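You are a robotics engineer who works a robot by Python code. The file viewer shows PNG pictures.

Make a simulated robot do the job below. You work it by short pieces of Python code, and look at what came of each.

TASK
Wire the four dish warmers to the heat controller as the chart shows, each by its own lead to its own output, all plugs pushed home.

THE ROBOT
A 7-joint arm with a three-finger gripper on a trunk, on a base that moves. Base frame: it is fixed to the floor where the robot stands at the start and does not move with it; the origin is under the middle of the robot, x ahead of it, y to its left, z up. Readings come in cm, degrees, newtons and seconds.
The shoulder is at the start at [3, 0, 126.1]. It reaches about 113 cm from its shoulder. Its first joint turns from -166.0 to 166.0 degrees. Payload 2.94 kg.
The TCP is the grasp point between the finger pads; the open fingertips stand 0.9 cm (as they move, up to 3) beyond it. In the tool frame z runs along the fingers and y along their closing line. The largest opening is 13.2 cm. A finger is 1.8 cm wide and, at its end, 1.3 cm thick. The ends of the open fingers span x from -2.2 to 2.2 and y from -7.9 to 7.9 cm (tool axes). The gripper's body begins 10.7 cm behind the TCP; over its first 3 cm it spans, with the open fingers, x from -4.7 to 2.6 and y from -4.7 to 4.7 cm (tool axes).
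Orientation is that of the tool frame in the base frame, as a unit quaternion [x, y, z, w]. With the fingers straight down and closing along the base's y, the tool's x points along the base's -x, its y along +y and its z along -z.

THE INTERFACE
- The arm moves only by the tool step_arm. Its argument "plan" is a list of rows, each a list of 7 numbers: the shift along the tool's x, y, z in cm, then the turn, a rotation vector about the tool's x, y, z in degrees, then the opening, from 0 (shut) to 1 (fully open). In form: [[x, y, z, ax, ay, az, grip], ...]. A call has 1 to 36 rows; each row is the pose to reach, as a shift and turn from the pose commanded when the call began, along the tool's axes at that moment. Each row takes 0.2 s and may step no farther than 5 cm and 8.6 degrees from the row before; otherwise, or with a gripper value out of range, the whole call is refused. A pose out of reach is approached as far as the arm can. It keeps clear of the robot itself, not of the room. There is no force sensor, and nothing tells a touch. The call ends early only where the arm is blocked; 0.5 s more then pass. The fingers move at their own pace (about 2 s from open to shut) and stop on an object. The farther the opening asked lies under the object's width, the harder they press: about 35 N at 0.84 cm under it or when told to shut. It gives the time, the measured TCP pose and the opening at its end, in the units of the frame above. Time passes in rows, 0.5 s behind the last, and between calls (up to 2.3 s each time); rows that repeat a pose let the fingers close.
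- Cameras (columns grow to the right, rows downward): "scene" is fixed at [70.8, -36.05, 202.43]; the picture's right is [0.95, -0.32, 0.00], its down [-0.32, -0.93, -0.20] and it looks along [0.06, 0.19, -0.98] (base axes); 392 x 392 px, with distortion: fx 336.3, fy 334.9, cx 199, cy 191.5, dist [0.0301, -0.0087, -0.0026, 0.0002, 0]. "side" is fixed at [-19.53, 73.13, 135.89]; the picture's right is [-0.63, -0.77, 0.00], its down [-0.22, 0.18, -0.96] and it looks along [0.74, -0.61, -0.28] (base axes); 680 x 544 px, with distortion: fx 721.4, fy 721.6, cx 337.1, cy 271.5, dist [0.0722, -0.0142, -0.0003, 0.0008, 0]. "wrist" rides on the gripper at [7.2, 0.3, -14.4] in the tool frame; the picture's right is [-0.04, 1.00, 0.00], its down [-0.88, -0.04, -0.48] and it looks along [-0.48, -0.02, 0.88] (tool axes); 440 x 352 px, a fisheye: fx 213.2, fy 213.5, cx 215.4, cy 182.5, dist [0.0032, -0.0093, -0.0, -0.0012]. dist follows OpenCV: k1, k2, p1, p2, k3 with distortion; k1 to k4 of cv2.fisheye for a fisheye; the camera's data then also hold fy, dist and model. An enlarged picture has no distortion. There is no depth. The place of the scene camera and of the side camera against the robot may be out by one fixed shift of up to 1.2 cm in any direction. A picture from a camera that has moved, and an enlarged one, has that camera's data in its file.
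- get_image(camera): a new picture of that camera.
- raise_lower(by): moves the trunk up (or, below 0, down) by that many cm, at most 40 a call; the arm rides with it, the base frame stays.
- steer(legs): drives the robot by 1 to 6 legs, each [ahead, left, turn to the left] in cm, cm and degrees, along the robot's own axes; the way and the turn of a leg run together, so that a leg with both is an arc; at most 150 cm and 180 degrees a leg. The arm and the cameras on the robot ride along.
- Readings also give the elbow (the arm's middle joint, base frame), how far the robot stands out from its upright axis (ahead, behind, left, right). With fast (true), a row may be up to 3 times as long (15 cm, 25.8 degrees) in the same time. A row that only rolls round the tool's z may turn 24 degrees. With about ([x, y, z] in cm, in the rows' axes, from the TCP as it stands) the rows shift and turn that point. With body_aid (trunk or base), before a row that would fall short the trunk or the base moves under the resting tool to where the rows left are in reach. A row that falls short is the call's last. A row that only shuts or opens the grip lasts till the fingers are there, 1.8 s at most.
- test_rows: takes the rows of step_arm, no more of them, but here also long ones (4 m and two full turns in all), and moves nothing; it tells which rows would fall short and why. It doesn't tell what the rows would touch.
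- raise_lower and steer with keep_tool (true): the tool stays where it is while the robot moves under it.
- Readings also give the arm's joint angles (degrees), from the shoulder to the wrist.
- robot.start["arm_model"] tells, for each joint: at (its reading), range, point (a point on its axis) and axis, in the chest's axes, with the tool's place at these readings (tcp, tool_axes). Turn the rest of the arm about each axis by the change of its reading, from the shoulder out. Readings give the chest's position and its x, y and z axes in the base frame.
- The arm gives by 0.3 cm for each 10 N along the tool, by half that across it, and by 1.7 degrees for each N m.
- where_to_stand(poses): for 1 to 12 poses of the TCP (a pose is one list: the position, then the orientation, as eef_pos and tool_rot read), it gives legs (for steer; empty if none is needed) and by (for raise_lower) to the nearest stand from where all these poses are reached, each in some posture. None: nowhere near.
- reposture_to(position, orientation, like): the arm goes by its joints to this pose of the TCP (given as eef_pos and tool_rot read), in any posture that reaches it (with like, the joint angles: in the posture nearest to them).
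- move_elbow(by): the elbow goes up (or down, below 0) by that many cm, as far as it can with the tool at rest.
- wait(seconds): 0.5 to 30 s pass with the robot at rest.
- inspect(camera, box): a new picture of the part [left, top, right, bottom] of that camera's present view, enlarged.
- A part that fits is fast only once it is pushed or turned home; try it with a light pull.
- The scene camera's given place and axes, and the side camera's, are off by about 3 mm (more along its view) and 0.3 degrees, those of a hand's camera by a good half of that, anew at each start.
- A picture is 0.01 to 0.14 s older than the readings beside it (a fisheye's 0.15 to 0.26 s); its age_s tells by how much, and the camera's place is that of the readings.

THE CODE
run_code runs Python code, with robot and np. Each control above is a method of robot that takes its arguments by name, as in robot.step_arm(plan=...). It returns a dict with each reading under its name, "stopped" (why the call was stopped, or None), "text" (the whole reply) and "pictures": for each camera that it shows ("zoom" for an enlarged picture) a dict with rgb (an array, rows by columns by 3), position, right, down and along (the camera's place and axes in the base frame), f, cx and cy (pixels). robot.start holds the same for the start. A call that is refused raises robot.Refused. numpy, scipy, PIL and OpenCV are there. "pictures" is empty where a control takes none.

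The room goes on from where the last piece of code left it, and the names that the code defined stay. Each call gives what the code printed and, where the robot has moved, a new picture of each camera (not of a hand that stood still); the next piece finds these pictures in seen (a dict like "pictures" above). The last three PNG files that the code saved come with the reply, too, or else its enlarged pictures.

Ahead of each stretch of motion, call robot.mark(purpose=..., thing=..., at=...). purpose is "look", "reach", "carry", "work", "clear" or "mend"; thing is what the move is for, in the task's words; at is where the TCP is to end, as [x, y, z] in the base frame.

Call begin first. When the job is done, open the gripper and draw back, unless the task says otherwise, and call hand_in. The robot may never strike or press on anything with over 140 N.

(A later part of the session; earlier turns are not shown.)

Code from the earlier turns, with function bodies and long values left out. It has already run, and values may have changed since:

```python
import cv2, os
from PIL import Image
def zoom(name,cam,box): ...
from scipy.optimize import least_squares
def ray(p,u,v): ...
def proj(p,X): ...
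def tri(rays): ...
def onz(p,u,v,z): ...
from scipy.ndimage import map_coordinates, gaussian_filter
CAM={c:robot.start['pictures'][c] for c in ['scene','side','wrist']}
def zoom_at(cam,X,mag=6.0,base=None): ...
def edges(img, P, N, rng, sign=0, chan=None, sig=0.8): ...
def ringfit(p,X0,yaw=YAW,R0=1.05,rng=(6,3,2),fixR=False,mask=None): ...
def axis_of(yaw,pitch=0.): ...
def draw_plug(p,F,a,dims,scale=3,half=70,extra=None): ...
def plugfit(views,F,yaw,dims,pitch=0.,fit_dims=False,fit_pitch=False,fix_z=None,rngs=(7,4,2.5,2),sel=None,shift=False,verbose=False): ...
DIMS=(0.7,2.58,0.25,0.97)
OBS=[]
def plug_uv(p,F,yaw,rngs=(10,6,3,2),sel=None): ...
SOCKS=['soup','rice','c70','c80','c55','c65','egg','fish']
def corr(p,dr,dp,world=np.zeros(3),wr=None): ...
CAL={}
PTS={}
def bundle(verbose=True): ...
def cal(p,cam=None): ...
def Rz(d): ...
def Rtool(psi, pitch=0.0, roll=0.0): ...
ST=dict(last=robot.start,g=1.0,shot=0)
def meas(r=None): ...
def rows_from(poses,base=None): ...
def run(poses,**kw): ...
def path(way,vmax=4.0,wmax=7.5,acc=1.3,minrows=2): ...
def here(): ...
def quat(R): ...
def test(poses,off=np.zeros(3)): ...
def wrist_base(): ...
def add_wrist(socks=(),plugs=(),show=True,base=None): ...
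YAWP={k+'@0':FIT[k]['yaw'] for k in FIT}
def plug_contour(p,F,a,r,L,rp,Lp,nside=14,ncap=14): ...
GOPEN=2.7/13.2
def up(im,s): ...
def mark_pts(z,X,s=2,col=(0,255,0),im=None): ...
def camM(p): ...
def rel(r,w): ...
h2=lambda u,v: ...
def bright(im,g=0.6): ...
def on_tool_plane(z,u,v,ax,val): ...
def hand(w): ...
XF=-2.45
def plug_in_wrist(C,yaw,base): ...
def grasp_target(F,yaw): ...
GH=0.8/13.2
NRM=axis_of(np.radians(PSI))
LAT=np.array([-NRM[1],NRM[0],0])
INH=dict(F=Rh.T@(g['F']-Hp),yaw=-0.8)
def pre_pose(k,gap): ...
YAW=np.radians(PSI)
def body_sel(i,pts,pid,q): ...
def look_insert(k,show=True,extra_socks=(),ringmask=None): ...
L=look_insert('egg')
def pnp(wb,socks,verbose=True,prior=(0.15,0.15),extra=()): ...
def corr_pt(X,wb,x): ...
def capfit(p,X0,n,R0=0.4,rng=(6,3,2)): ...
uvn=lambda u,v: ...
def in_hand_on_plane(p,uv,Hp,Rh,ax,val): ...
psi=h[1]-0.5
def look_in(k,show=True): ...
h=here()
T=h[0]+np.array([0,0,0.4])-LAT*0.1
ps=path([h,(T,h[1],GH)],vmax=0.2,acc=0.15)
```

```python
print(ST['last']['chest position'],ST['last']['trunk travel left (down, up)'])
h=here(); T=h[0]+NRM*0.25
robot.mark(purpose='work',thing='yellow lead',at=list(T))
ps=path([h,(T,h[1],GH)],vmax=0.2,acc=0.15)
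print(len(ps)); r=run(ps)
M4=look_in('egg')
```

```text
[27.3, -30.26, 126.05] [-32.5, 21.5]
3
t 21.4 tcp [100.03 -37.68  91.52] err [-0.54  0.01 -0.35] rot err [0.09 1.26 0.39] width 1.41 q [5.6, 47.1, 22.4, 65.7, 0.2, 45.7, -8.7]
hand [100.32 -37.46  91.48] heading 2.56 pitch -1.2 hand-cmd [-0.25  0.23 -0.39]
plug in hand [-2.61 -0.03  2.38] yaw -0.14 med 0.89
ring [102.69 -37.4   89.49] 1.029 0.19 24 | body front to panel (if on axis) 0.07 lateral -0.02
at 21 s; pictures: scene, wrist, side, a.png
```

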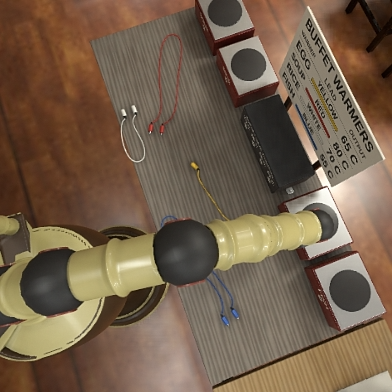

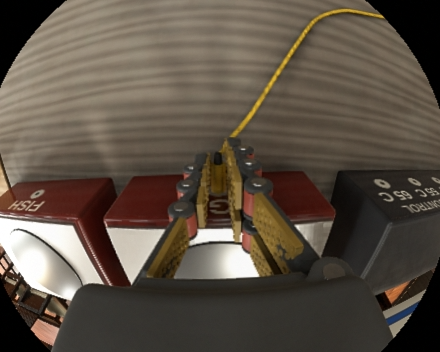

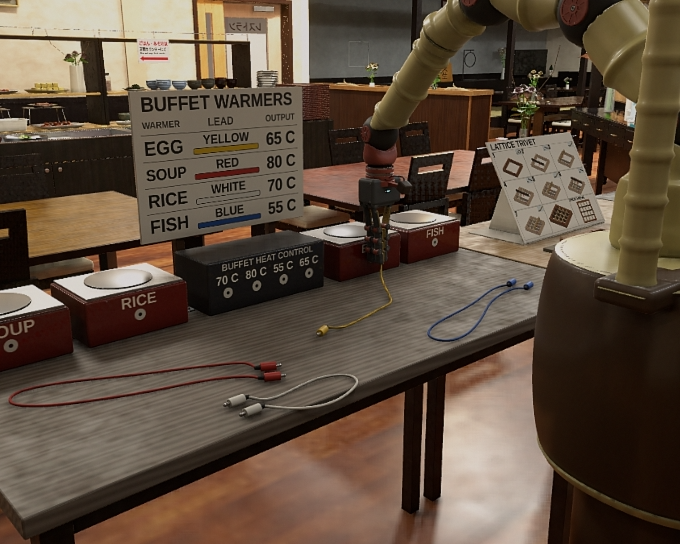

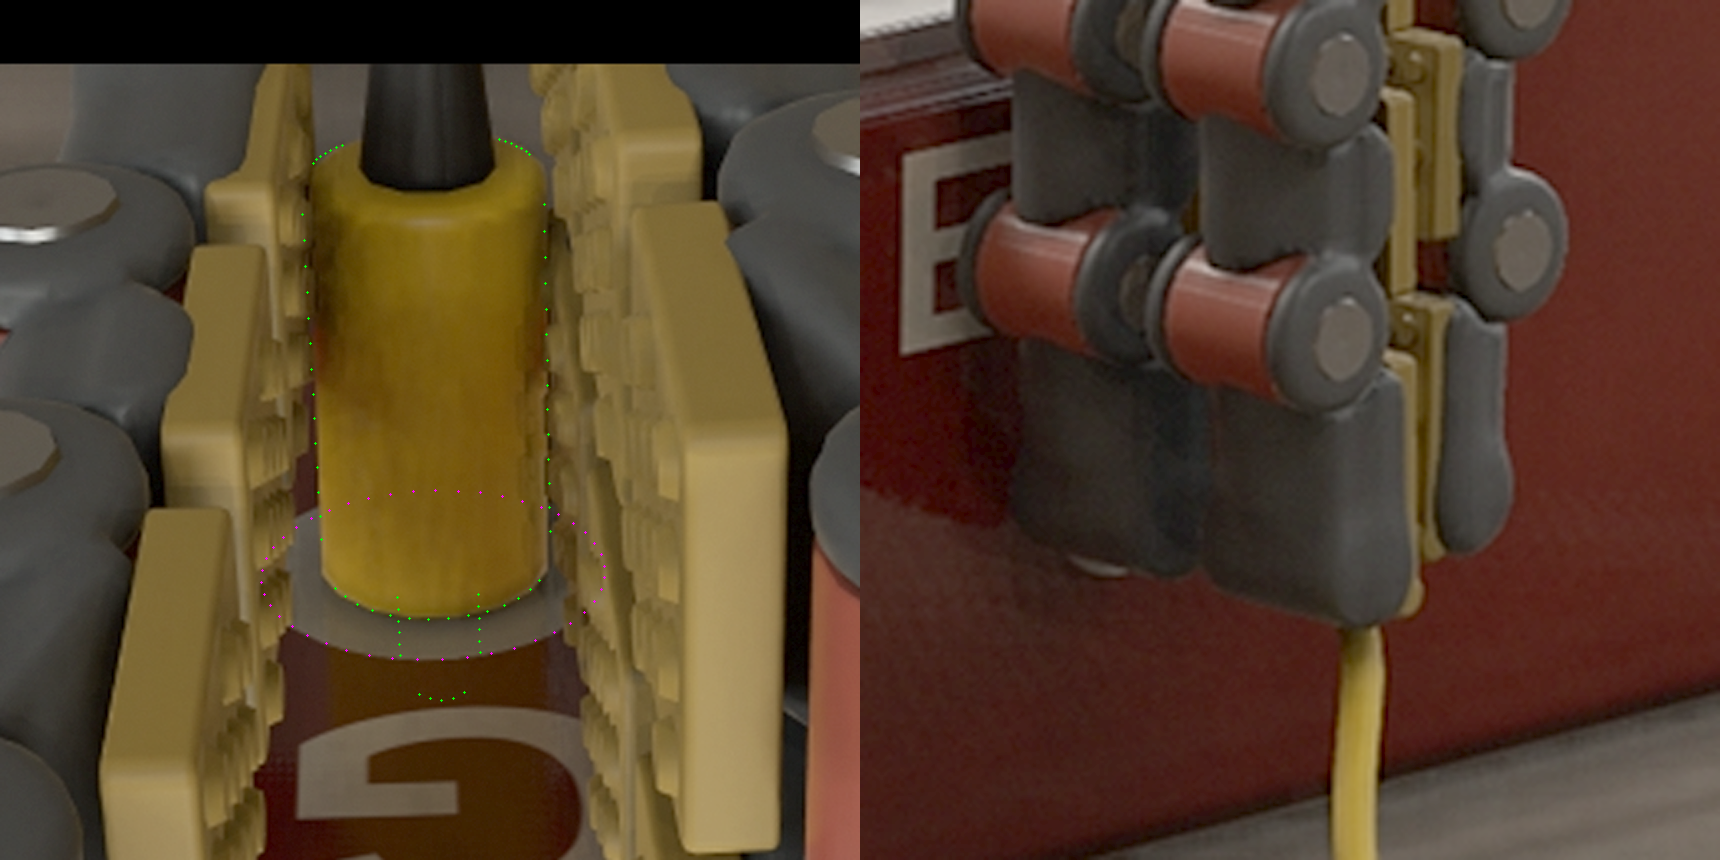

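```python
h=here(); T=h[0]-NRM*0.56+[0,0,-0.38]+LAT*0.05
robot.mark(purpose='work',thing='yellow lead',at=list(T))
ps=path([h,(T,h[1],GH)],vmax=0.3,acc=0.2)
print(len(ps)); r=run(ps)
M5=look_in('egg')
```

```text
4
t 22.2 tcp [100.   -37.69  91.49] err [-0.01 -0.03  0.  ] rot err [0.22 0.46 0.39] width 1.41 q [5.6, 46.3, 23.0, 66.6, 0.3, 44.3, -8.9]
hand [100.14 -37.61  91.45] heading 2.62 pitch -0.54 hand-cmd [ 0.13  0.05 -0.04]
plug in hand [-2.6  -0.04  2.38] yaw -0.56 med 0.72
ring [102.7  -37.54  89.14] 1.051 0.23 25 | body front to panel (if on axis) 0.03 lateral -0.02
at 22 s; pictures: scene, wrist, side, a.png
```

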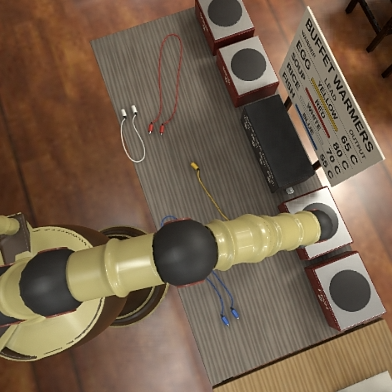

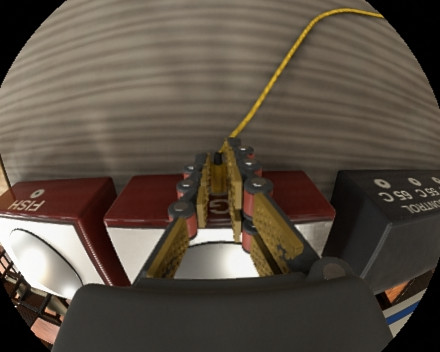

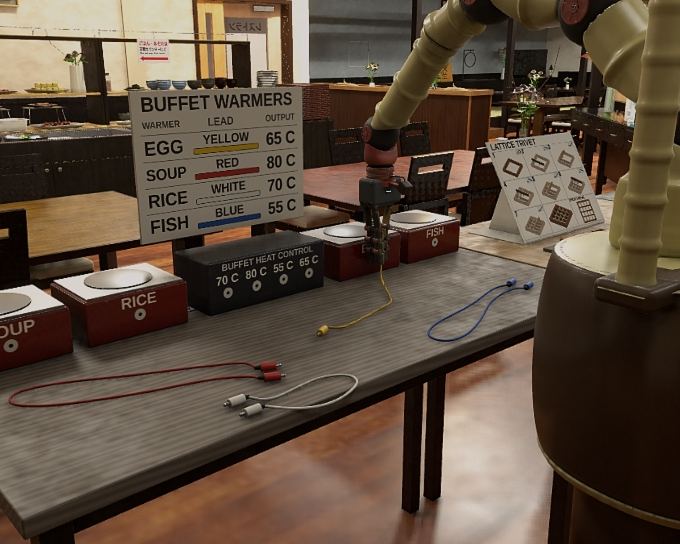

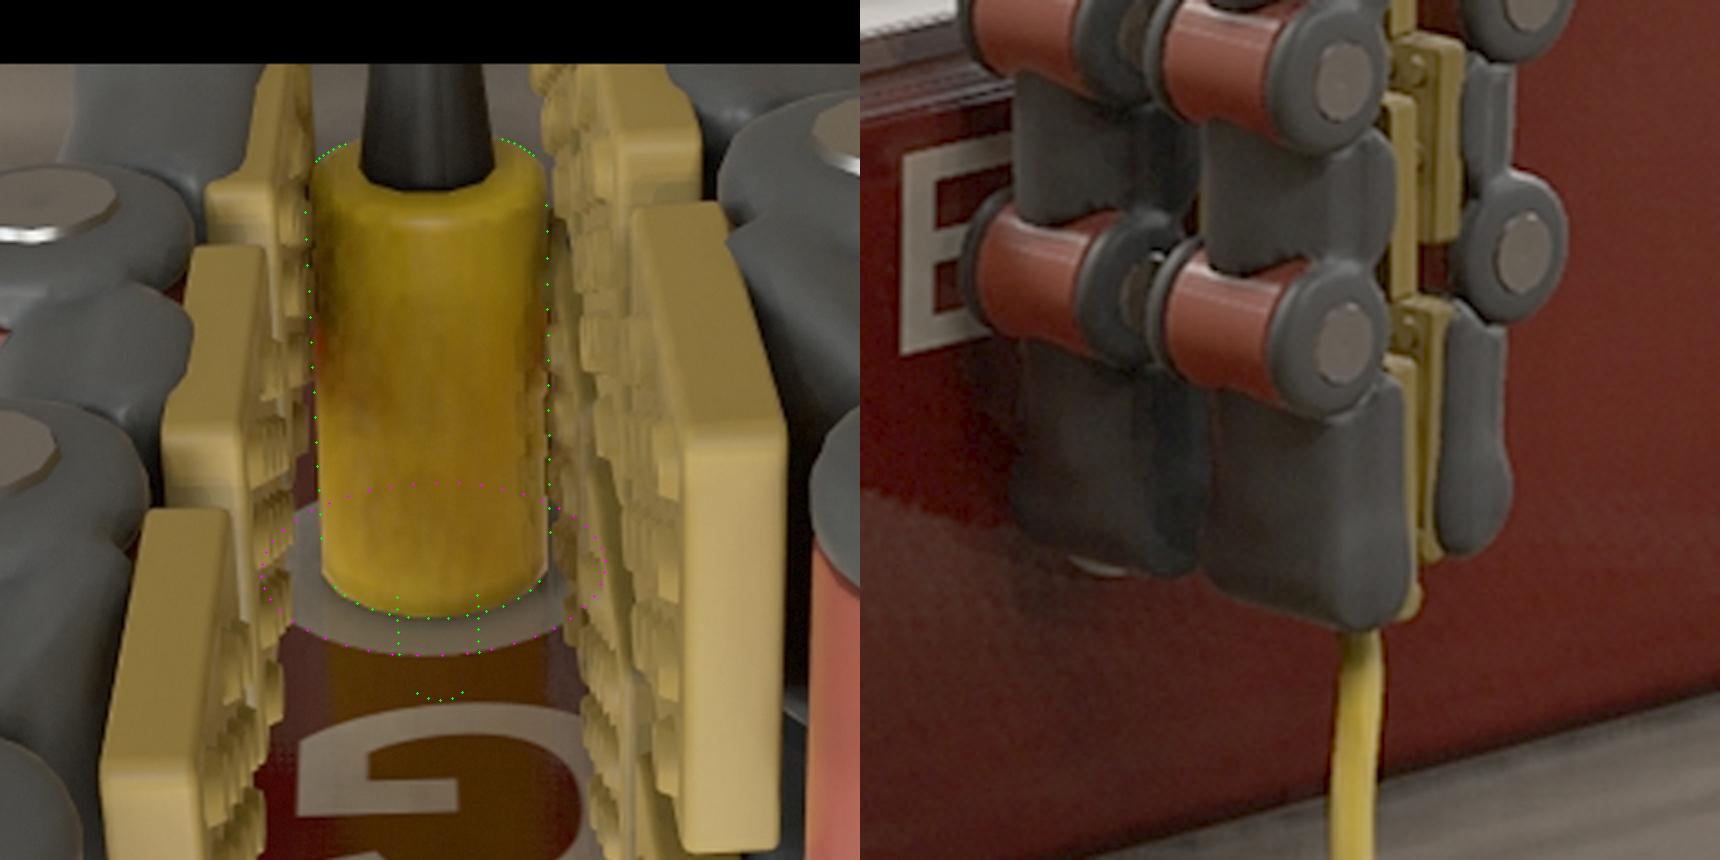

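```python
h=here(); T=h[0]-NRM*0.16+[0,0,-0.08]
robot.mark(purpose='work',thing='yellow lead',at=list(T))
ps=path([h,(T,h[1],GH)],vmax=0.3,acc=0.2)
print(len(ps)); r=run(ps)
M6=look_in('egg')
```

```text
2
t 22.8 tcp [ 99.94 -37.66  91.51] err [0.09 0.   0.1 ] rot err [0.11 0.   0.27] width 1.41 q [5.6, 45.8, 23.3, 67.1, 0.2, 43.5, -8.8]
hand [100.18 -37.59  91.47] heading 2.49 pitch 0.05 hand-cmd [0.34 0.07 0.06]
plug in hand [-2.6  -0.03  2.38] yaw -0.42 med 0.72
ring [102.7  -37.53  89.26] 1.066 0.15 24 | body front to panel (if on axis) 0.01 lateral -0.02
at 23 s; pictures: scene, wrist, side, a.png
```

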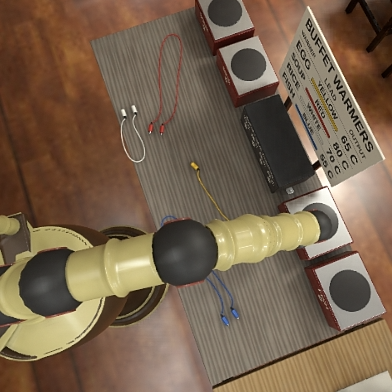

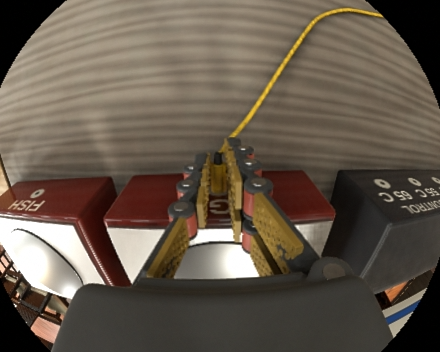

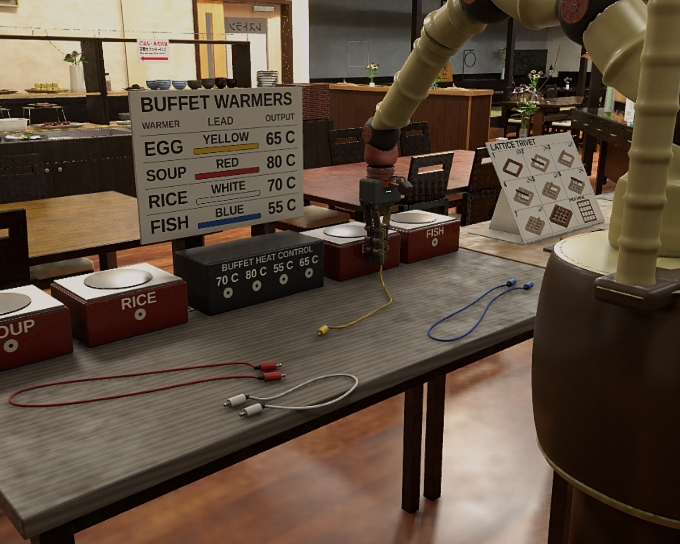

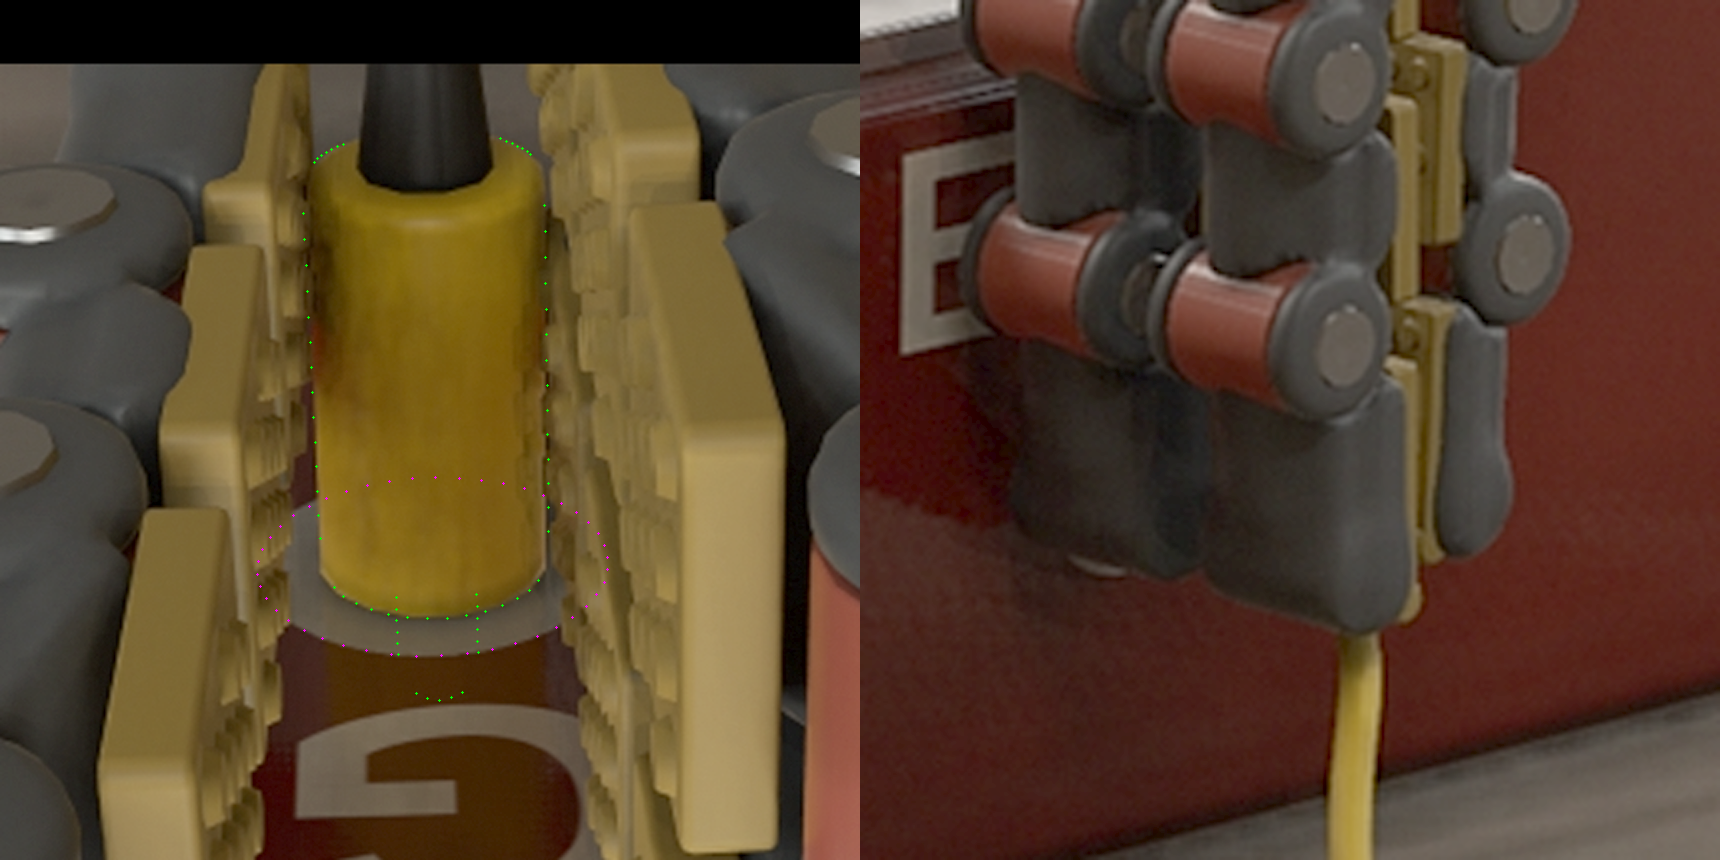

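```python
SIDE=cal(CAM['side'],'side'); SCENE=cal(CAM['scene'],'scene')
def colmask(rgb,col):
    hsv=cv2.cvtColor(rgb,cv2.COLOR_RGB2HSV).astype(int); H,S,V=hsv[...,0],hsv[...,1],hsv[...,2]
    return {'y':(H>17)&(H<32)&(S>150)&(V>70),'b':(H>100)&(H<122)&(S>100)&(V>60),'r':((H<7)|(H>172))&(S>150)&(V>70),'w':(S<50)&(V>165)}[col]
def locate(col,guess,yaw_hint=None,cams=('side','scene')):
    """find a lying plug near guess (xy) by the scene camera, refine with both fixed cameras"""
    X=np.r_[guess[:2],CAL['zp']]; zc=cal(zoom_at('scene',X,base=SCENE))
    m=colmask(zc['rgb'],col).astype(np.uint8); m=cv2.morphologyEx(m,cv2.MORPH_OPEN,cv2.getStructuringElement(cv2.MORPH_ELLIPSE,(13,13)))
    n,lab,st,cen=cv2.connectedComponentsWithStats(m); c0=proj(zc,X)[0]
    i=min([j for j in range(1,n) if st[j,4]>400],key=lambda j:np.linalg.norm(cen[j]-c0))
    vv,uu=np.nonzero(lab==i); P=np.array([onz(zc,u,v,CAL['zp']) for u,v in zip(uu[::3],vv[::3])]); C=P.mean(0)
    a=np.linalg.svd(P-C,full_matrices=False)[2][0]
    dark=lambda s:np.mean([zc['rgb'][int(q[1]),int(q[0])].astype(float).mean() for q in proj(zc,np.array([C+s*a*l for l in (1.7,1.85,2.0)]))])
    if dark(1)<dark(-1): a=-a
    yaw=np.arctan2(a[1],a[0])
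    if yaw_hint is not None and np.cos(yaw-np.radians(yaw_hint))<0: yaw+=np.pi
    views=[cal(zoom_at('side',C,base=SIDE)) if c=='side' else zc for c in cams]
    f=plugfit(views,C+axis_of(yaw)*DIMS[1]/2,yaw,DIMS,fix_z=CAL['zp'],rngs=(6,4,2.5,2))
    print('plug F',f['F'],'yaw',np.degrees(f['yaw']).round(1),'med',round(f['med'],2))
    Image.fromarray(np.hstack([cv2.resize(bright(draw_plug(v,f['F'],axis_of(f['yaw']),DIMS,3,150 if v['cam']=='side' else 100),0.8),(600,600),interpolation=cv2.INTER_AREA) for v in views])).save('a.png')
    return f
print(onz(SCENE,195,166,CAL['zp']))
fy1=locate('y',onz(SCENE,195,166,CAL['zp']))
```

```text
[80.06 -4.84 85.76]
plug F [79.33 -3.6  85.76] yaw 117.5 med 0.41
at 23 s; pictures: a.png
```

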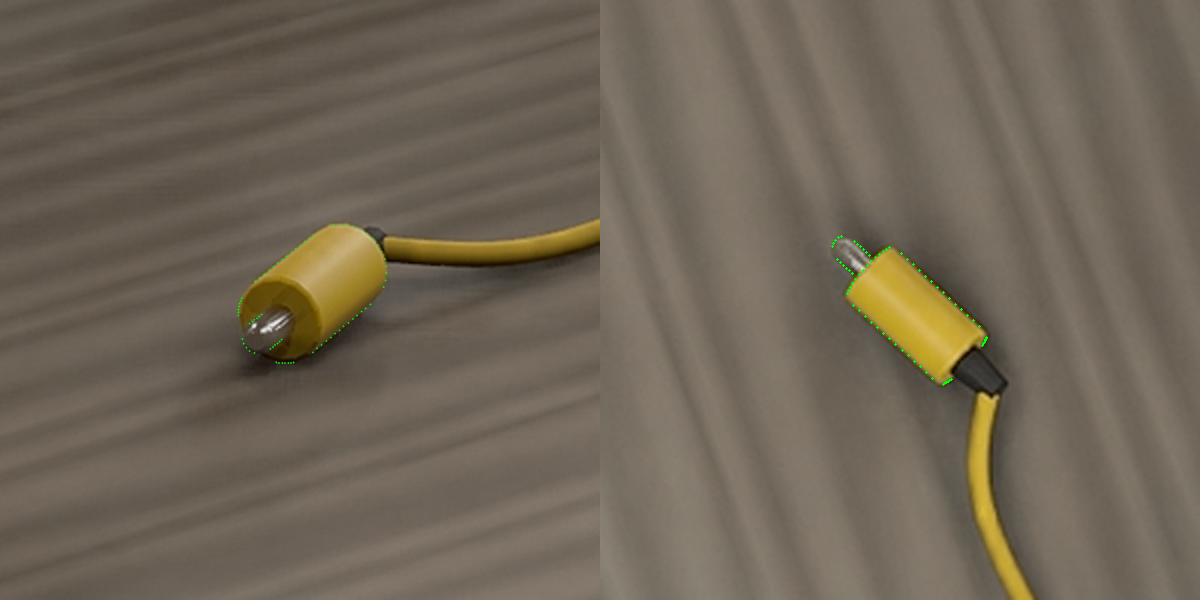

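```python
OFFT=np.array([-0.22,0.05,-0.14])  # true hand minus commanded, tool axes
def hover_pose(F,yaw,z=91.6):
    T=F+XF*axis_of(yaw); T[2]=z; psi=np.degrees(yaw)
    return T-Rtool(psi)@OFFT,psi
def release_and_go(T,psi,thing,via=None,top=4.5):
    h=here()
    robot.mark(purpose='clear',thing=thing[0],at=list(h[0]+[0,0,top]-NRM*1.5))
    ps=[(h[0],ST['cmd'][1],GOPEN)]
    way=[(h[0],h[1],GOPEN,h[3]),(h[0]+[0,0,top]-NRM*1.0,h[1],GOPEN),(h[0]+[0,0,top+1]-NRM*5,h[1]+0.08*(psi-h[1]),GOPEN)]+(via or [])+[(T+[0,0,4.5],psi,GOPEN),(T,psi,GOPEN)]
    mv=path(way,vmax=4.0,wmax=8.2,acc=1.0)
    r=run(ps)
    robot.mark(purpose='reach',thing=thing[1],at=list(T))
    print(len(mv)); return run(mv)
T,psi=hover_pose(fy1['F'],fy1['yaw']); print(T,psi)
r=release_and_go(T,psi,('yellow lead','yellow lead'))
```

```text
[80.6  -5.94 91.46] 117.50477249867055
t 23.7 tcp [ 99.73 -37.64  91.62] err [-0.12  0.02  0.21] rot err [0.11 0.   0.27] width 2.68 q [5.6, 45.6, 23.4, 67.3, 0.2, 43.3, -8.7]
20
t 28.8 tcp [80.43 -6.06 91.6 ] err [-0.17 -0.12  0.14] rot err [ 0.04 -0.16 -0.28] width 2.68 q [-25.9, 27.6, 34.2, 89.2, -0.1, 28.6, -91.8]
at 29 s; pictures: scene, wrist, side
```

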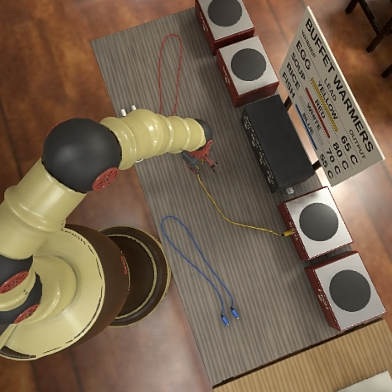

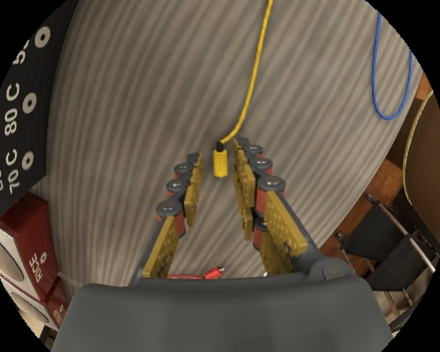

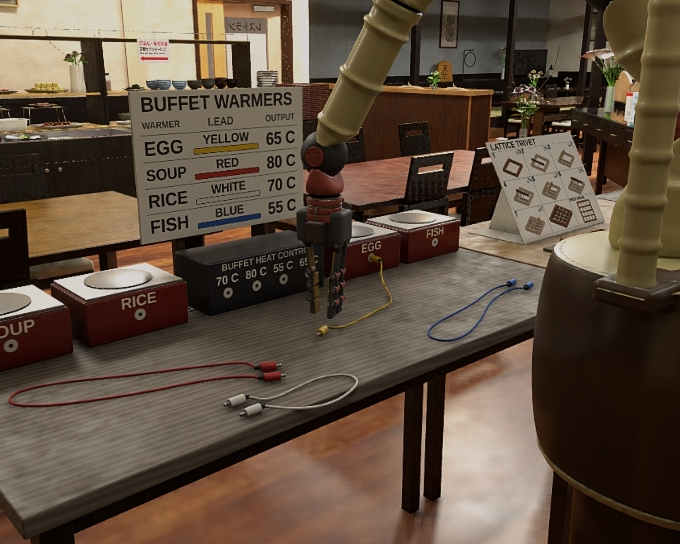

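```python
def check_seated(k,cams=('side','scene'),save='b.png'):
    views=[cal(zoom_at(c,PTS[k]-NRM*1.2,base=SIDE if c=='side' else SCENE)) for c in cams]
    f=plugfit(views,PTS[k].copy(),YAW,DIMS,fit_pitch=True,rngs=(5,3,2),sel=lambda i,pts,pid,q:pid<3)
    e=PTS[k]-f['F']; print(k,'gap',round(e@NRM,2),'lat',round(e@LAT,2),'dz',round(e[2],2),'yaw',np.degrees(f['yaw']).round(1),'pitch',np.degrees(f['pitch']).round(1),'med',round(f['med'],2))
    im=np.hstack([cv2.resize(bright(draw_plug(v,PTS[k],NRM,DIMS,6,100 if v['cam']=='side' else 55),0.7),(700,700),interpolation=cv2.INTER_AREA) for v in views])
    if save: Image.fromarray(im).save(save)
    return f,im
_=check_seated('egg')
def hover_look(fp,neigh=None):
    wb=wrist_base(); Hp,Rh=hand(wb)
    f,z=plug_in_wrist(fp['F']-axis_of(fp['yaw'])*DIMS[1]/2,fp['yaw'],wb)
    hy=np.degrees(np.arctan2(-Rh[1,0],-Rh[0,0]))
    print('hand',Hp,'heading',round(hy,2),'hand-cmd (tool)',Rh.T@(Hp-ST['cmd'][0]),'eef-cmd',Rh.T@(meas()[0]-ST['cmd'][0]))
    print('plug wrist',f['F'],round(np.degrees(f['yaw']),1),'med',round(f['med'],2),'fixed',fp['F'],round(np.degrees(fp['yaw']),1),'in hand',Rh.T@(f['F']-Hp))
    Image.fromarray(bright(draw_plug(z,f['F'],axis_of(f['yaw']),DIMS,2,200),0.8)).save('a.png')
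    return dict(wb=wb,Hp=Hp,Rh=Rh,f=f,hy=hy)
HL=hover_look(fy1)
x,ob=pnp(HL['wb'],['c70','c80','c55','rice'])
zs=cal(zoom_at('side',HL['Hp']+[0,0,-4],base=SIDE))
G=[HL['Hp']+HL['Rh']@np.array([x_,y_,2.82]) for x_,y_ in [(2.2,1.35),(0.4,1.35),(-0.4,1.35),(-2.2,1.35),(0.9,-1.35),(-0.9,-1.35)]]
Image.fromarray(bright(mark_pts(zs,G),0.7)[200:1000,300:1100]).save('c.png')
```

```text
egg gap -0.0 lat -0.01 dz 0.03 yaw 2.0 pitch 0.1 med 0.33
hand [80.37 -5.84 91.42] heading 117.24 hand-cmd (tool) [-0.2   0.16  0.04] eef-cmd [ 0.03  0.21 -0.14]
plug wrist [79.24 -3.55 85.76] 116.5 med 0.77 fixed [79.33 -3.6  85.76] 117.5 in hand [-2.56 -0.03  5.66]
  c70 [-0.    0.07 -0.09] 1.045 1.37 54
  c80 [-0.01  0.18 -0.54] 1.132 0.09 90
  c55 [-0.    0.04 -0.51] 1.091 0.35 37
  rice [ 0.   -0.09  0.44] 1.061 1.47 33
 pnp rot [ 0.06 -0.13 -0.08] pos [ 0.28 -0.02  0.17] sd [0.13 0.14 0.13 0.09 0.06 0.08] res [-0.63 -0.31  0.2   0.2 ]
at 29 s; pictures: b.png, a.png, c.png
```

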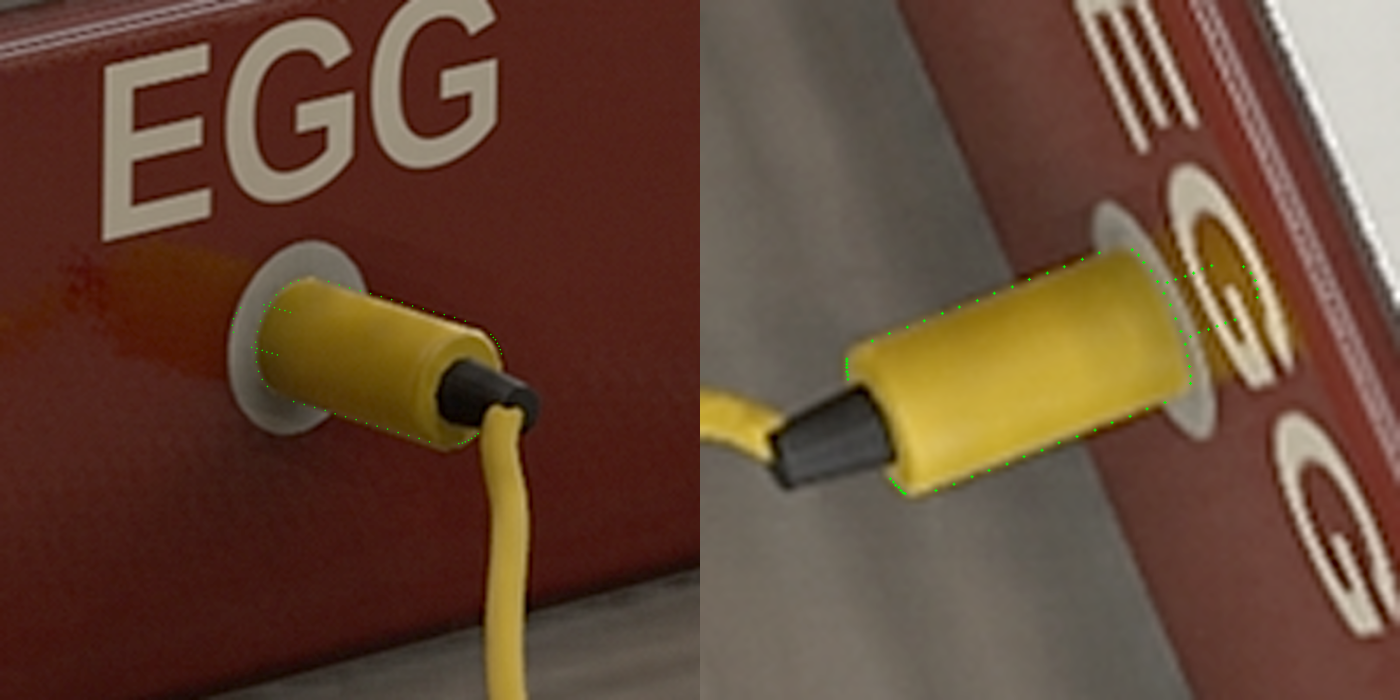

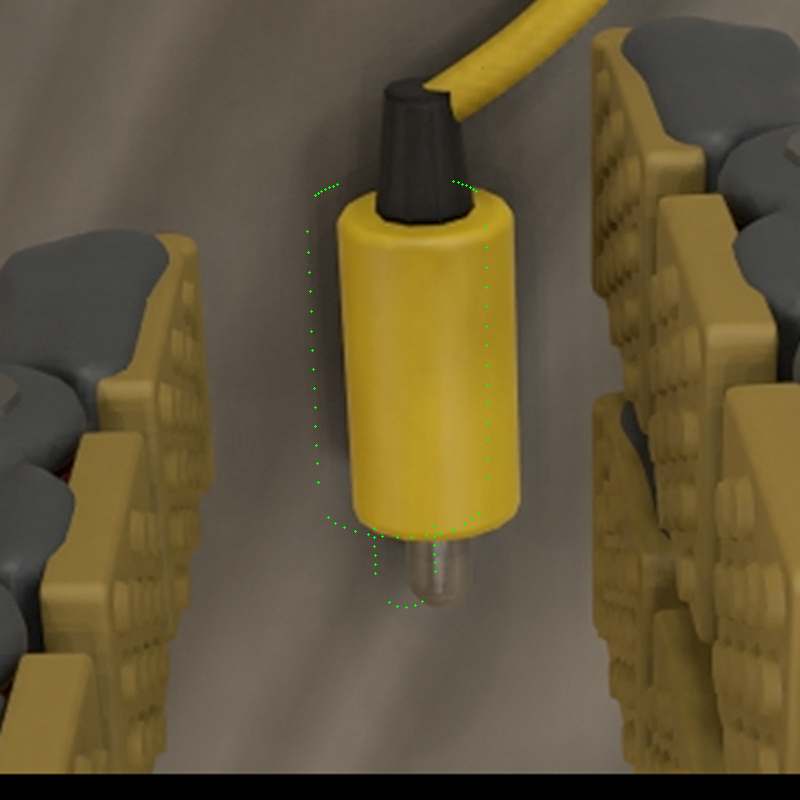

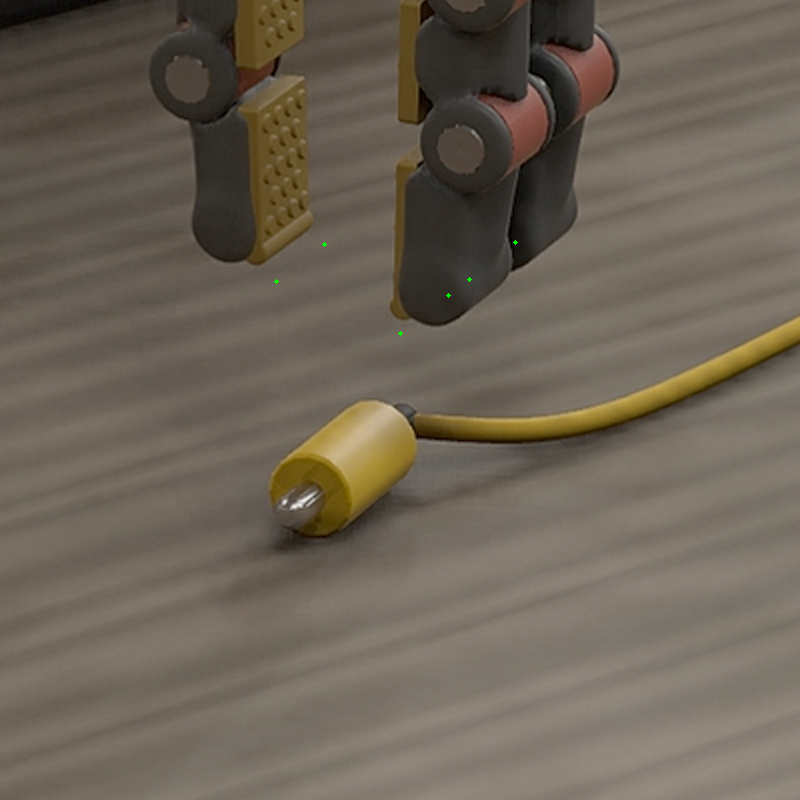

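```python
def plug_in_wrist(C,yaw,base):
    z=zoom_at('wrist',C,base=cal(base),mag=min(6,np.linalg.norm(C-base['position'])/4.2)); zc=cal(z); zc['raw']=z
    F=C+axis_of(yaw)*DIMS[1]/2
    # coarse search over shifts for the best edge support
    G=np.stack([gaussian_filter(z['rgb'][...,c].astype(float),1.5) for c in range(3)],-1); gy,gx=np.gradient(G,axis=(0,1))
    pts,out,pid=plug_contour(zc,F,axis_of(yaw),*DIMS); m=pid<3
    P=proj(zc,pts)[m]; N=(proj(zc,pts+0.02*out)[m]-P); N/=np.linalg.norm(N,axis=1)[:,None]
    best=None; R_=int(0.6*zc['f']/np.linalg.norm(C-zc['position']))
    for du in range(-R_,R_+1,2):
        for dv in range(-R_,R_+1,2):
            u=np.clip((P[:,0]+du).round().astype(int),0,G.shape[1]-1); v=np.clip((P[:,1]+dv).round().astype(int),0,G.shape[0]-1)
            s=np.sqrt(np.linalg.norm(gx[v,u]*N[:,:1]+gy[v,u]*N[:,1:],axis=1)).sum()
            if best is None or s>best[0]: best=(s,du,dv)
    F=onz(zc,*(proj(zc,F)[0]+best[1:]),C[2])
    f=plugfit([zc],F,yaw,DIMS,fix_z=C[2],rngs=(4,3,2,1.5),sel=lambda i,pts,pid,q:pid<3)
    return f,zc
f,zc_=plug_in_wrist(fy1['F']-axis_of(fy1['yaw'])*1.29,fy1['yaw'],HL['wb'])
fz=plugfit([zc_],f['F'],f['yaw'],DIMS,rngs=(2,1.5),sel=lambda i,pts,pid,q:pid<3)
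print(f['F'],np.degrees(f['yaw']),f['med'],'free z',fz['F'])
Image.fromarray(bright(draw_plug(zc_,f['F'],axis_of(f['yaw']),DIMS,2,200),0.8)).save('a.png')
# add observations: this shot
ST['shot']+=1; sid=ST['shot']
C=f['F']-axis_of(f['yaw'])*1.29
OBS.append((zc_['raw'],'wrist',sid,'y1@1',proj(zc_,C)[0],1.2))
for z,k,uv in ob:
    if k=='c80': OBS.append((z,'wrist',sid,k,uv,1.0))
for cam,B in [('side',SIDE),('scene',SCENE)]:
    z=zoom_at(cam,fy1['F'],base=B); zc2=cal(z)
    if cam=='side':
        g_=plugfit([zc2],fy1['F'],fy1['yaw'],DIMS,fix_z=CAL['zp'],rngs=(3,2))
    else: g_=fy1
    OBS.append((z,cam,0,'y1@1',proj(zc2,g_['F']-axis_of(g_['yaw'])*1.29)[0],0.6))
# red plug r1 is seen between the fingers too
f2,z2=plug_in_wrist(PTS['r1@0'],YAWP['r1@0'],HL['wb']); print('r1',f2['F']-axis_of(f2['yaw'])*1.29-PTS['r1@0'],f2['med'])
if f2['med']<0.7: OBS.append((z2['raw'],'wrist',sid,'r1@0',proj(z2,f2['F']-axis_of(f2['yaw'])*1.29)[0],1.0))
Image.fromarray(bright(draw_plug(z2,f2['F'],axis_of(f2['yaw']),DIMS,2,200),0.8)).save('b.png')
```

```text
[78.97 -3.59 85.76] 117.28824599918539 0.6065262606723199 free z [78.91 -3.51 85.46]
r1 [-0.28 -0.11  0.  ] 0.5360047656705809
at 29 s; pictures: a.png, b.png
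```

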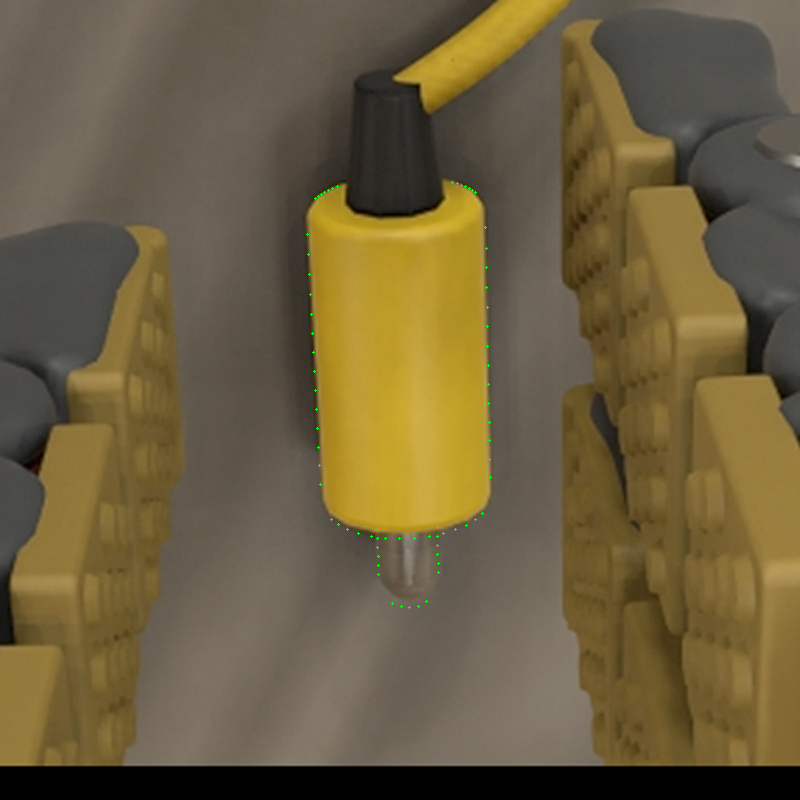

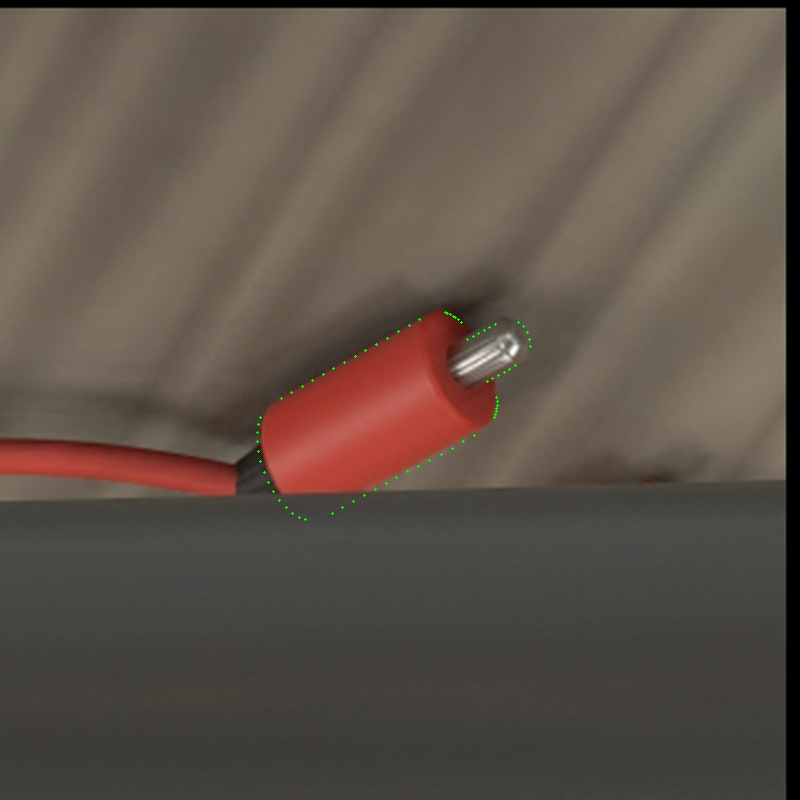

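```python
import inspect as _i
# egg pre-pose shot, from its earlier ring fits
ST['shot']+=1
xe=np.array([0.04,0.02,0.0,-0.18,0.03,0.15])
for k in ['fish','egg','c65','c55','c80']:
    q=corr(cal(L['zr']),np.zeros(3),np.zeros(3),xe[3:],xe[:3]); OBS.append((L['zr'],'wrist',ST['shot'],k,proj(q,PTS[k])[0],0.8))
old=dict(PTS); oldcal={k:np.copy(v) for k,v in CAL.items() if k!='sn'}
SHOT_SD=np.array([0.08,0.08,0.08,0.08,0.08,0.08])
def bundle(verbose=True):
    names=sorted({o[3] for o in OBS}); shots=sorted({o[2] for o in OBS if o[1]=='wrist'})
    X0=[PTS[n] if n in PTS else tri([ray(cal(o[0],o[1]),*o[4]) for o in OBS if o[3]==n])[0] for n in names]
    x0=np.r_[CAL['x'],np.zeros(6*len(shots)),np.ravel(X0)]
    def unpack(x): return x[:6],x[6:12],x[12:15],x[15:21],x[21],x[22],x[23:23+6*len(shots)].reshape(-1,6),x[23+6*len(shots):].reshape(-1,3)
    def f(x,det=False):
        sd,sc,sh,wm,zs,zp,sn,X=unpack(x); res=[]; D=[]; cache={}
        for p,cam,sid,n,uv,sg in OBS:
            key=(cam,sid)
            if key not in cache:
                if cam=='side': cache[key]=corr(p,sd[:3],sd[3:],sh)
                elif cam=='scene': cache[key]=corr(p,sc[:3],sc[3:],sh)
                else: e=sn[shots.index(sid)]; cache[key]=corr(p,wm[:3],wm[3:],e[3:],e[:3])
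            q=cache[key]; c=X[names.index(n)]-q['position']; zc=c@q['along']
            r=np.array([p['f']*(c@q['right'])/zc+p['cx'],p['f']*(c@q['down'])/zc+p['cy']])-uv
            res.append(r/sg); D.append((cam,sid,n,r))
        if det: return D
        pr=np.array([0.2,0.2,0.2,0.25,0.25,0.5])
        res+= [sd/pr,sc/pr,sh/0.7,wm/(pr*0.55),(sn/SHOT_SD).ravel()]
        for i,n in enumerate(names):
            if n in SOCKS: res.append([(X[i,2]-zs)/0.02])
            elif '@' in n: res.append([(X[i,2]-zp)/0.02])
        return np.concatenate(res)
    s=least_squares(f,x0,loss='soft_l1',f_scale=2)
    sd,sc,sh,wm,zs,zp,sn,X=unpack(s.x)
    CAL.update(x=s.x[:23].copy(),side=sd,scene=sc,sh=sh,wm=wm,zs=zs,zp=zp,sn=dict(zip(shots,sn))); PTS.update(zip(names,X.copy()))
    print('side',sd,'scene',sc,'shift',sh,'wrist',wm,'zs',round(zs,3),'zp',round(zp,3))
    for k,e in zip(shots,sn): print('shot',k,e)
    for n in SOCKS: print(n,PTS[n])
    D=f(s.x,True); print([(d[0],d[1],d[2],d[3].round(1)) for d in D if np.abs(d[3]).max()>1.5])
bundle()
SIDE=cal(CAM['side'],'side'); SCENE=cal(CAM['scene'],'scene')
e=CAL['sn'][sid]
Hp,Rh=hand(HL['wb']); Hp=Hp+e[3:]
z_=cal(zoom_at('side',HL['Hp']+[0,0,-4],base=corr(CAM['side'],oldcal['side'][:3],oldcal['side'][3:],oldcal['sh'])))
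print(z_['cx'],zs['cx'])
for nm,u,v,x_ in [('thumb front',258,264,-0.9),('thumb rear',312,222,0.9),('front finger',398,319,-2.2)]:
    print(nm,in_hand_on_plane(z_,h2(u+300,v+200),Hp,Rh,0,x_))
print('plug centre in hand',Rh.T@(PTS['y1@1']-Hp))
```

```text
side [-0.17  0.03 -0.11 -0.02 -0.02  0.11] scene [-0.07 -0.07 -0.22 -0.02  0.04  0.41] shift [ 0.12 -0.17 -0.76] wrist [-0.03  0.03  0.01 -0.22 -0.03 -0.18] zs 89.271 zp 85.771
shot 0 [ 0.01 -0.03 -0.02  0.02 -0.03  0.05]
shot 1 [-0.02 -0.01  0.01 -0.01 -0.01  0.  ]
shot 2 [ 0.02  0.03 -0.01  0.    0.11 -0.17]
shot 3 [ 0.01 -0.02  0.03  0.05  0.01  0.04]
shot 4 [ 0.03  0.01 -0.   -0.06 -0.05  0.03]
soup [99.74 43.87 89.26]
rice [100.54  21.39  89.27]
c70 [101.21   2.4   89.27]
c80 [101.46  -4.61  89.27]
c55 [101.71 -11.6   89.27]
c65 [101.94 -18.6   89.28]
egg [102.62 -37.57  89.27]
fish [103.4  -60.05  89.28]
[]
409.6 409.6
thumb front [-0.9  -1.45  2.87]
thumb rear [ 0.9  -1.35  2.76]
front finger [-2.2   1.52  2.89]
plug centre in hand [-1.43  0.23  5.84]
at 29 s; pictures: 176_zoom.png
```

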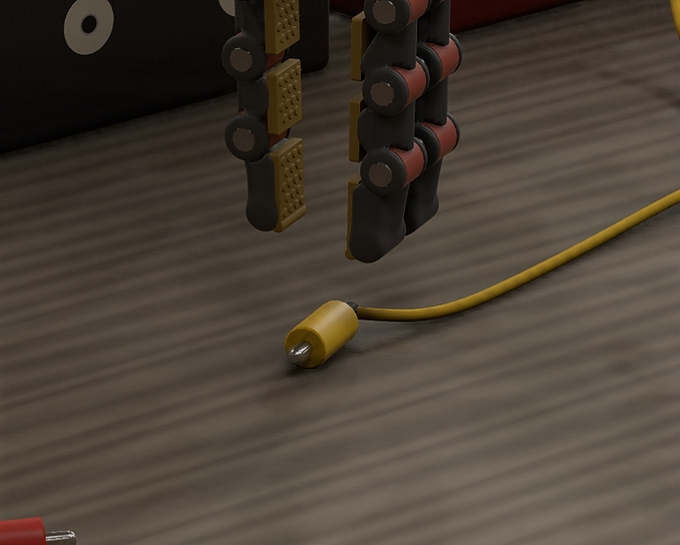

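```python
ZIN=2.22
def grasp_rel(Fh,dyaw,thing,Rh,g=0.0,gopen=None):
    """Fh: plug front in the hand frame; dyaw: plug heading minus hand heading"""
    go=gopen or ST['g']; h=here(); psi=h[1]+dyaw
    d=Rh@Fh-Rz(dyaw)@Rh@np.array([XF,0,ZIN]); T=h[0]+d; print('move',d,'dyaw',round(dyaw,2))
    robot.mark(purpose='reach',thing=thing,at=list(T))
    ps=path([h,(T+[0,0,2],psi,go),(T,psi,go)],vmax=1.5,acc=0.5)
    ps+=[ps[-1]]+[(ps[-1][0],ps[-1][1],g)]
    return run(ps)
GH=0.0
Fh=Rh.T@(PTS['y1@1']+axis_of(f['yaw'])*1.29-Hp); print(Fh)
r=grasp_rel(Fh,np.degrees(f['yaw'])-HL['hy'],'yellow lead',Rh)
def look_grasp(yaw0=0.):
    wb=wrist_base(); Hp,Rh=hand(wb); hy=np.arctan2(-Rh[1,0],-Rh[0,0])
    C=Hp+Rh@np.array([XF+1.29,0,ZIN]); C[2]=CAL['zp']
    f,z=plug_in_wrist(C,hy+np.radians(yaw0),wb)
    fz=plugfit([z],f['F'],f['yaw'],DIMS,rngs=(2,1.5),sel=lambda i,pts,pid,q:pid<3)
    print('hand',Hp,'pitch',np.degrees(np.arcsin(-Rh[2,0])).round(2),'hand-cmd (tool)',Rh.T@(Hp-ST['cmd'][0]))
    print('plug in hand',Rh.T@(f['F']-Hp),'yaw',np.degrees(f['yaw']-hy).round(2),'med',round(f['med'],2),'| free z',Rh.T@(fz['F']-Hp),np.degrees(fz['yaw']-hy).round(2),round(fz['med'],2))
    zs=cal(zoom_at('side',f['F'],base=SIDE))
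    Image.fromarray(np.hstack([bright(draw_plug(z,f['F'],axis_of(f['yaw']),DIMS,2,200),0.7),bright(draw_plug(zs,f['F'],axis_of(f['yaw']),DIMS,4,100),0.6)])).save('a.png')
    return dict(wb=wb,Hp=Hp,Rh=Rh,f=f,fz=fz,hy=hy,z=z,zs=zs)
LG=look_grasp()
```

```text
[-2.72  0.24  5.84]
move [-0.32  0.13 -3.62] dyaw 0.05
t 31.1 tcp [80.25 -5.75 88.14] err [-0.03  0.07  0.3 ] rot err [-0.16 -0.04 -0.07] width 1.33 q [-26.2, 31.0, 35.2, 87.3, -0.2, 26.3, -91.5]
hand [80.28 -5.81 88.3 ] pitch -0.15 hand-cmd (tool) [-0.01 -0.   -0.46]
plug in hand [-2.67 -0.02  2.52] yaw -1.03 med 0.43 | free z [-2.67 -0.03  2.51] -1.48 0.56
at 33 s; pictures: scene, wrist, side, a.png
```

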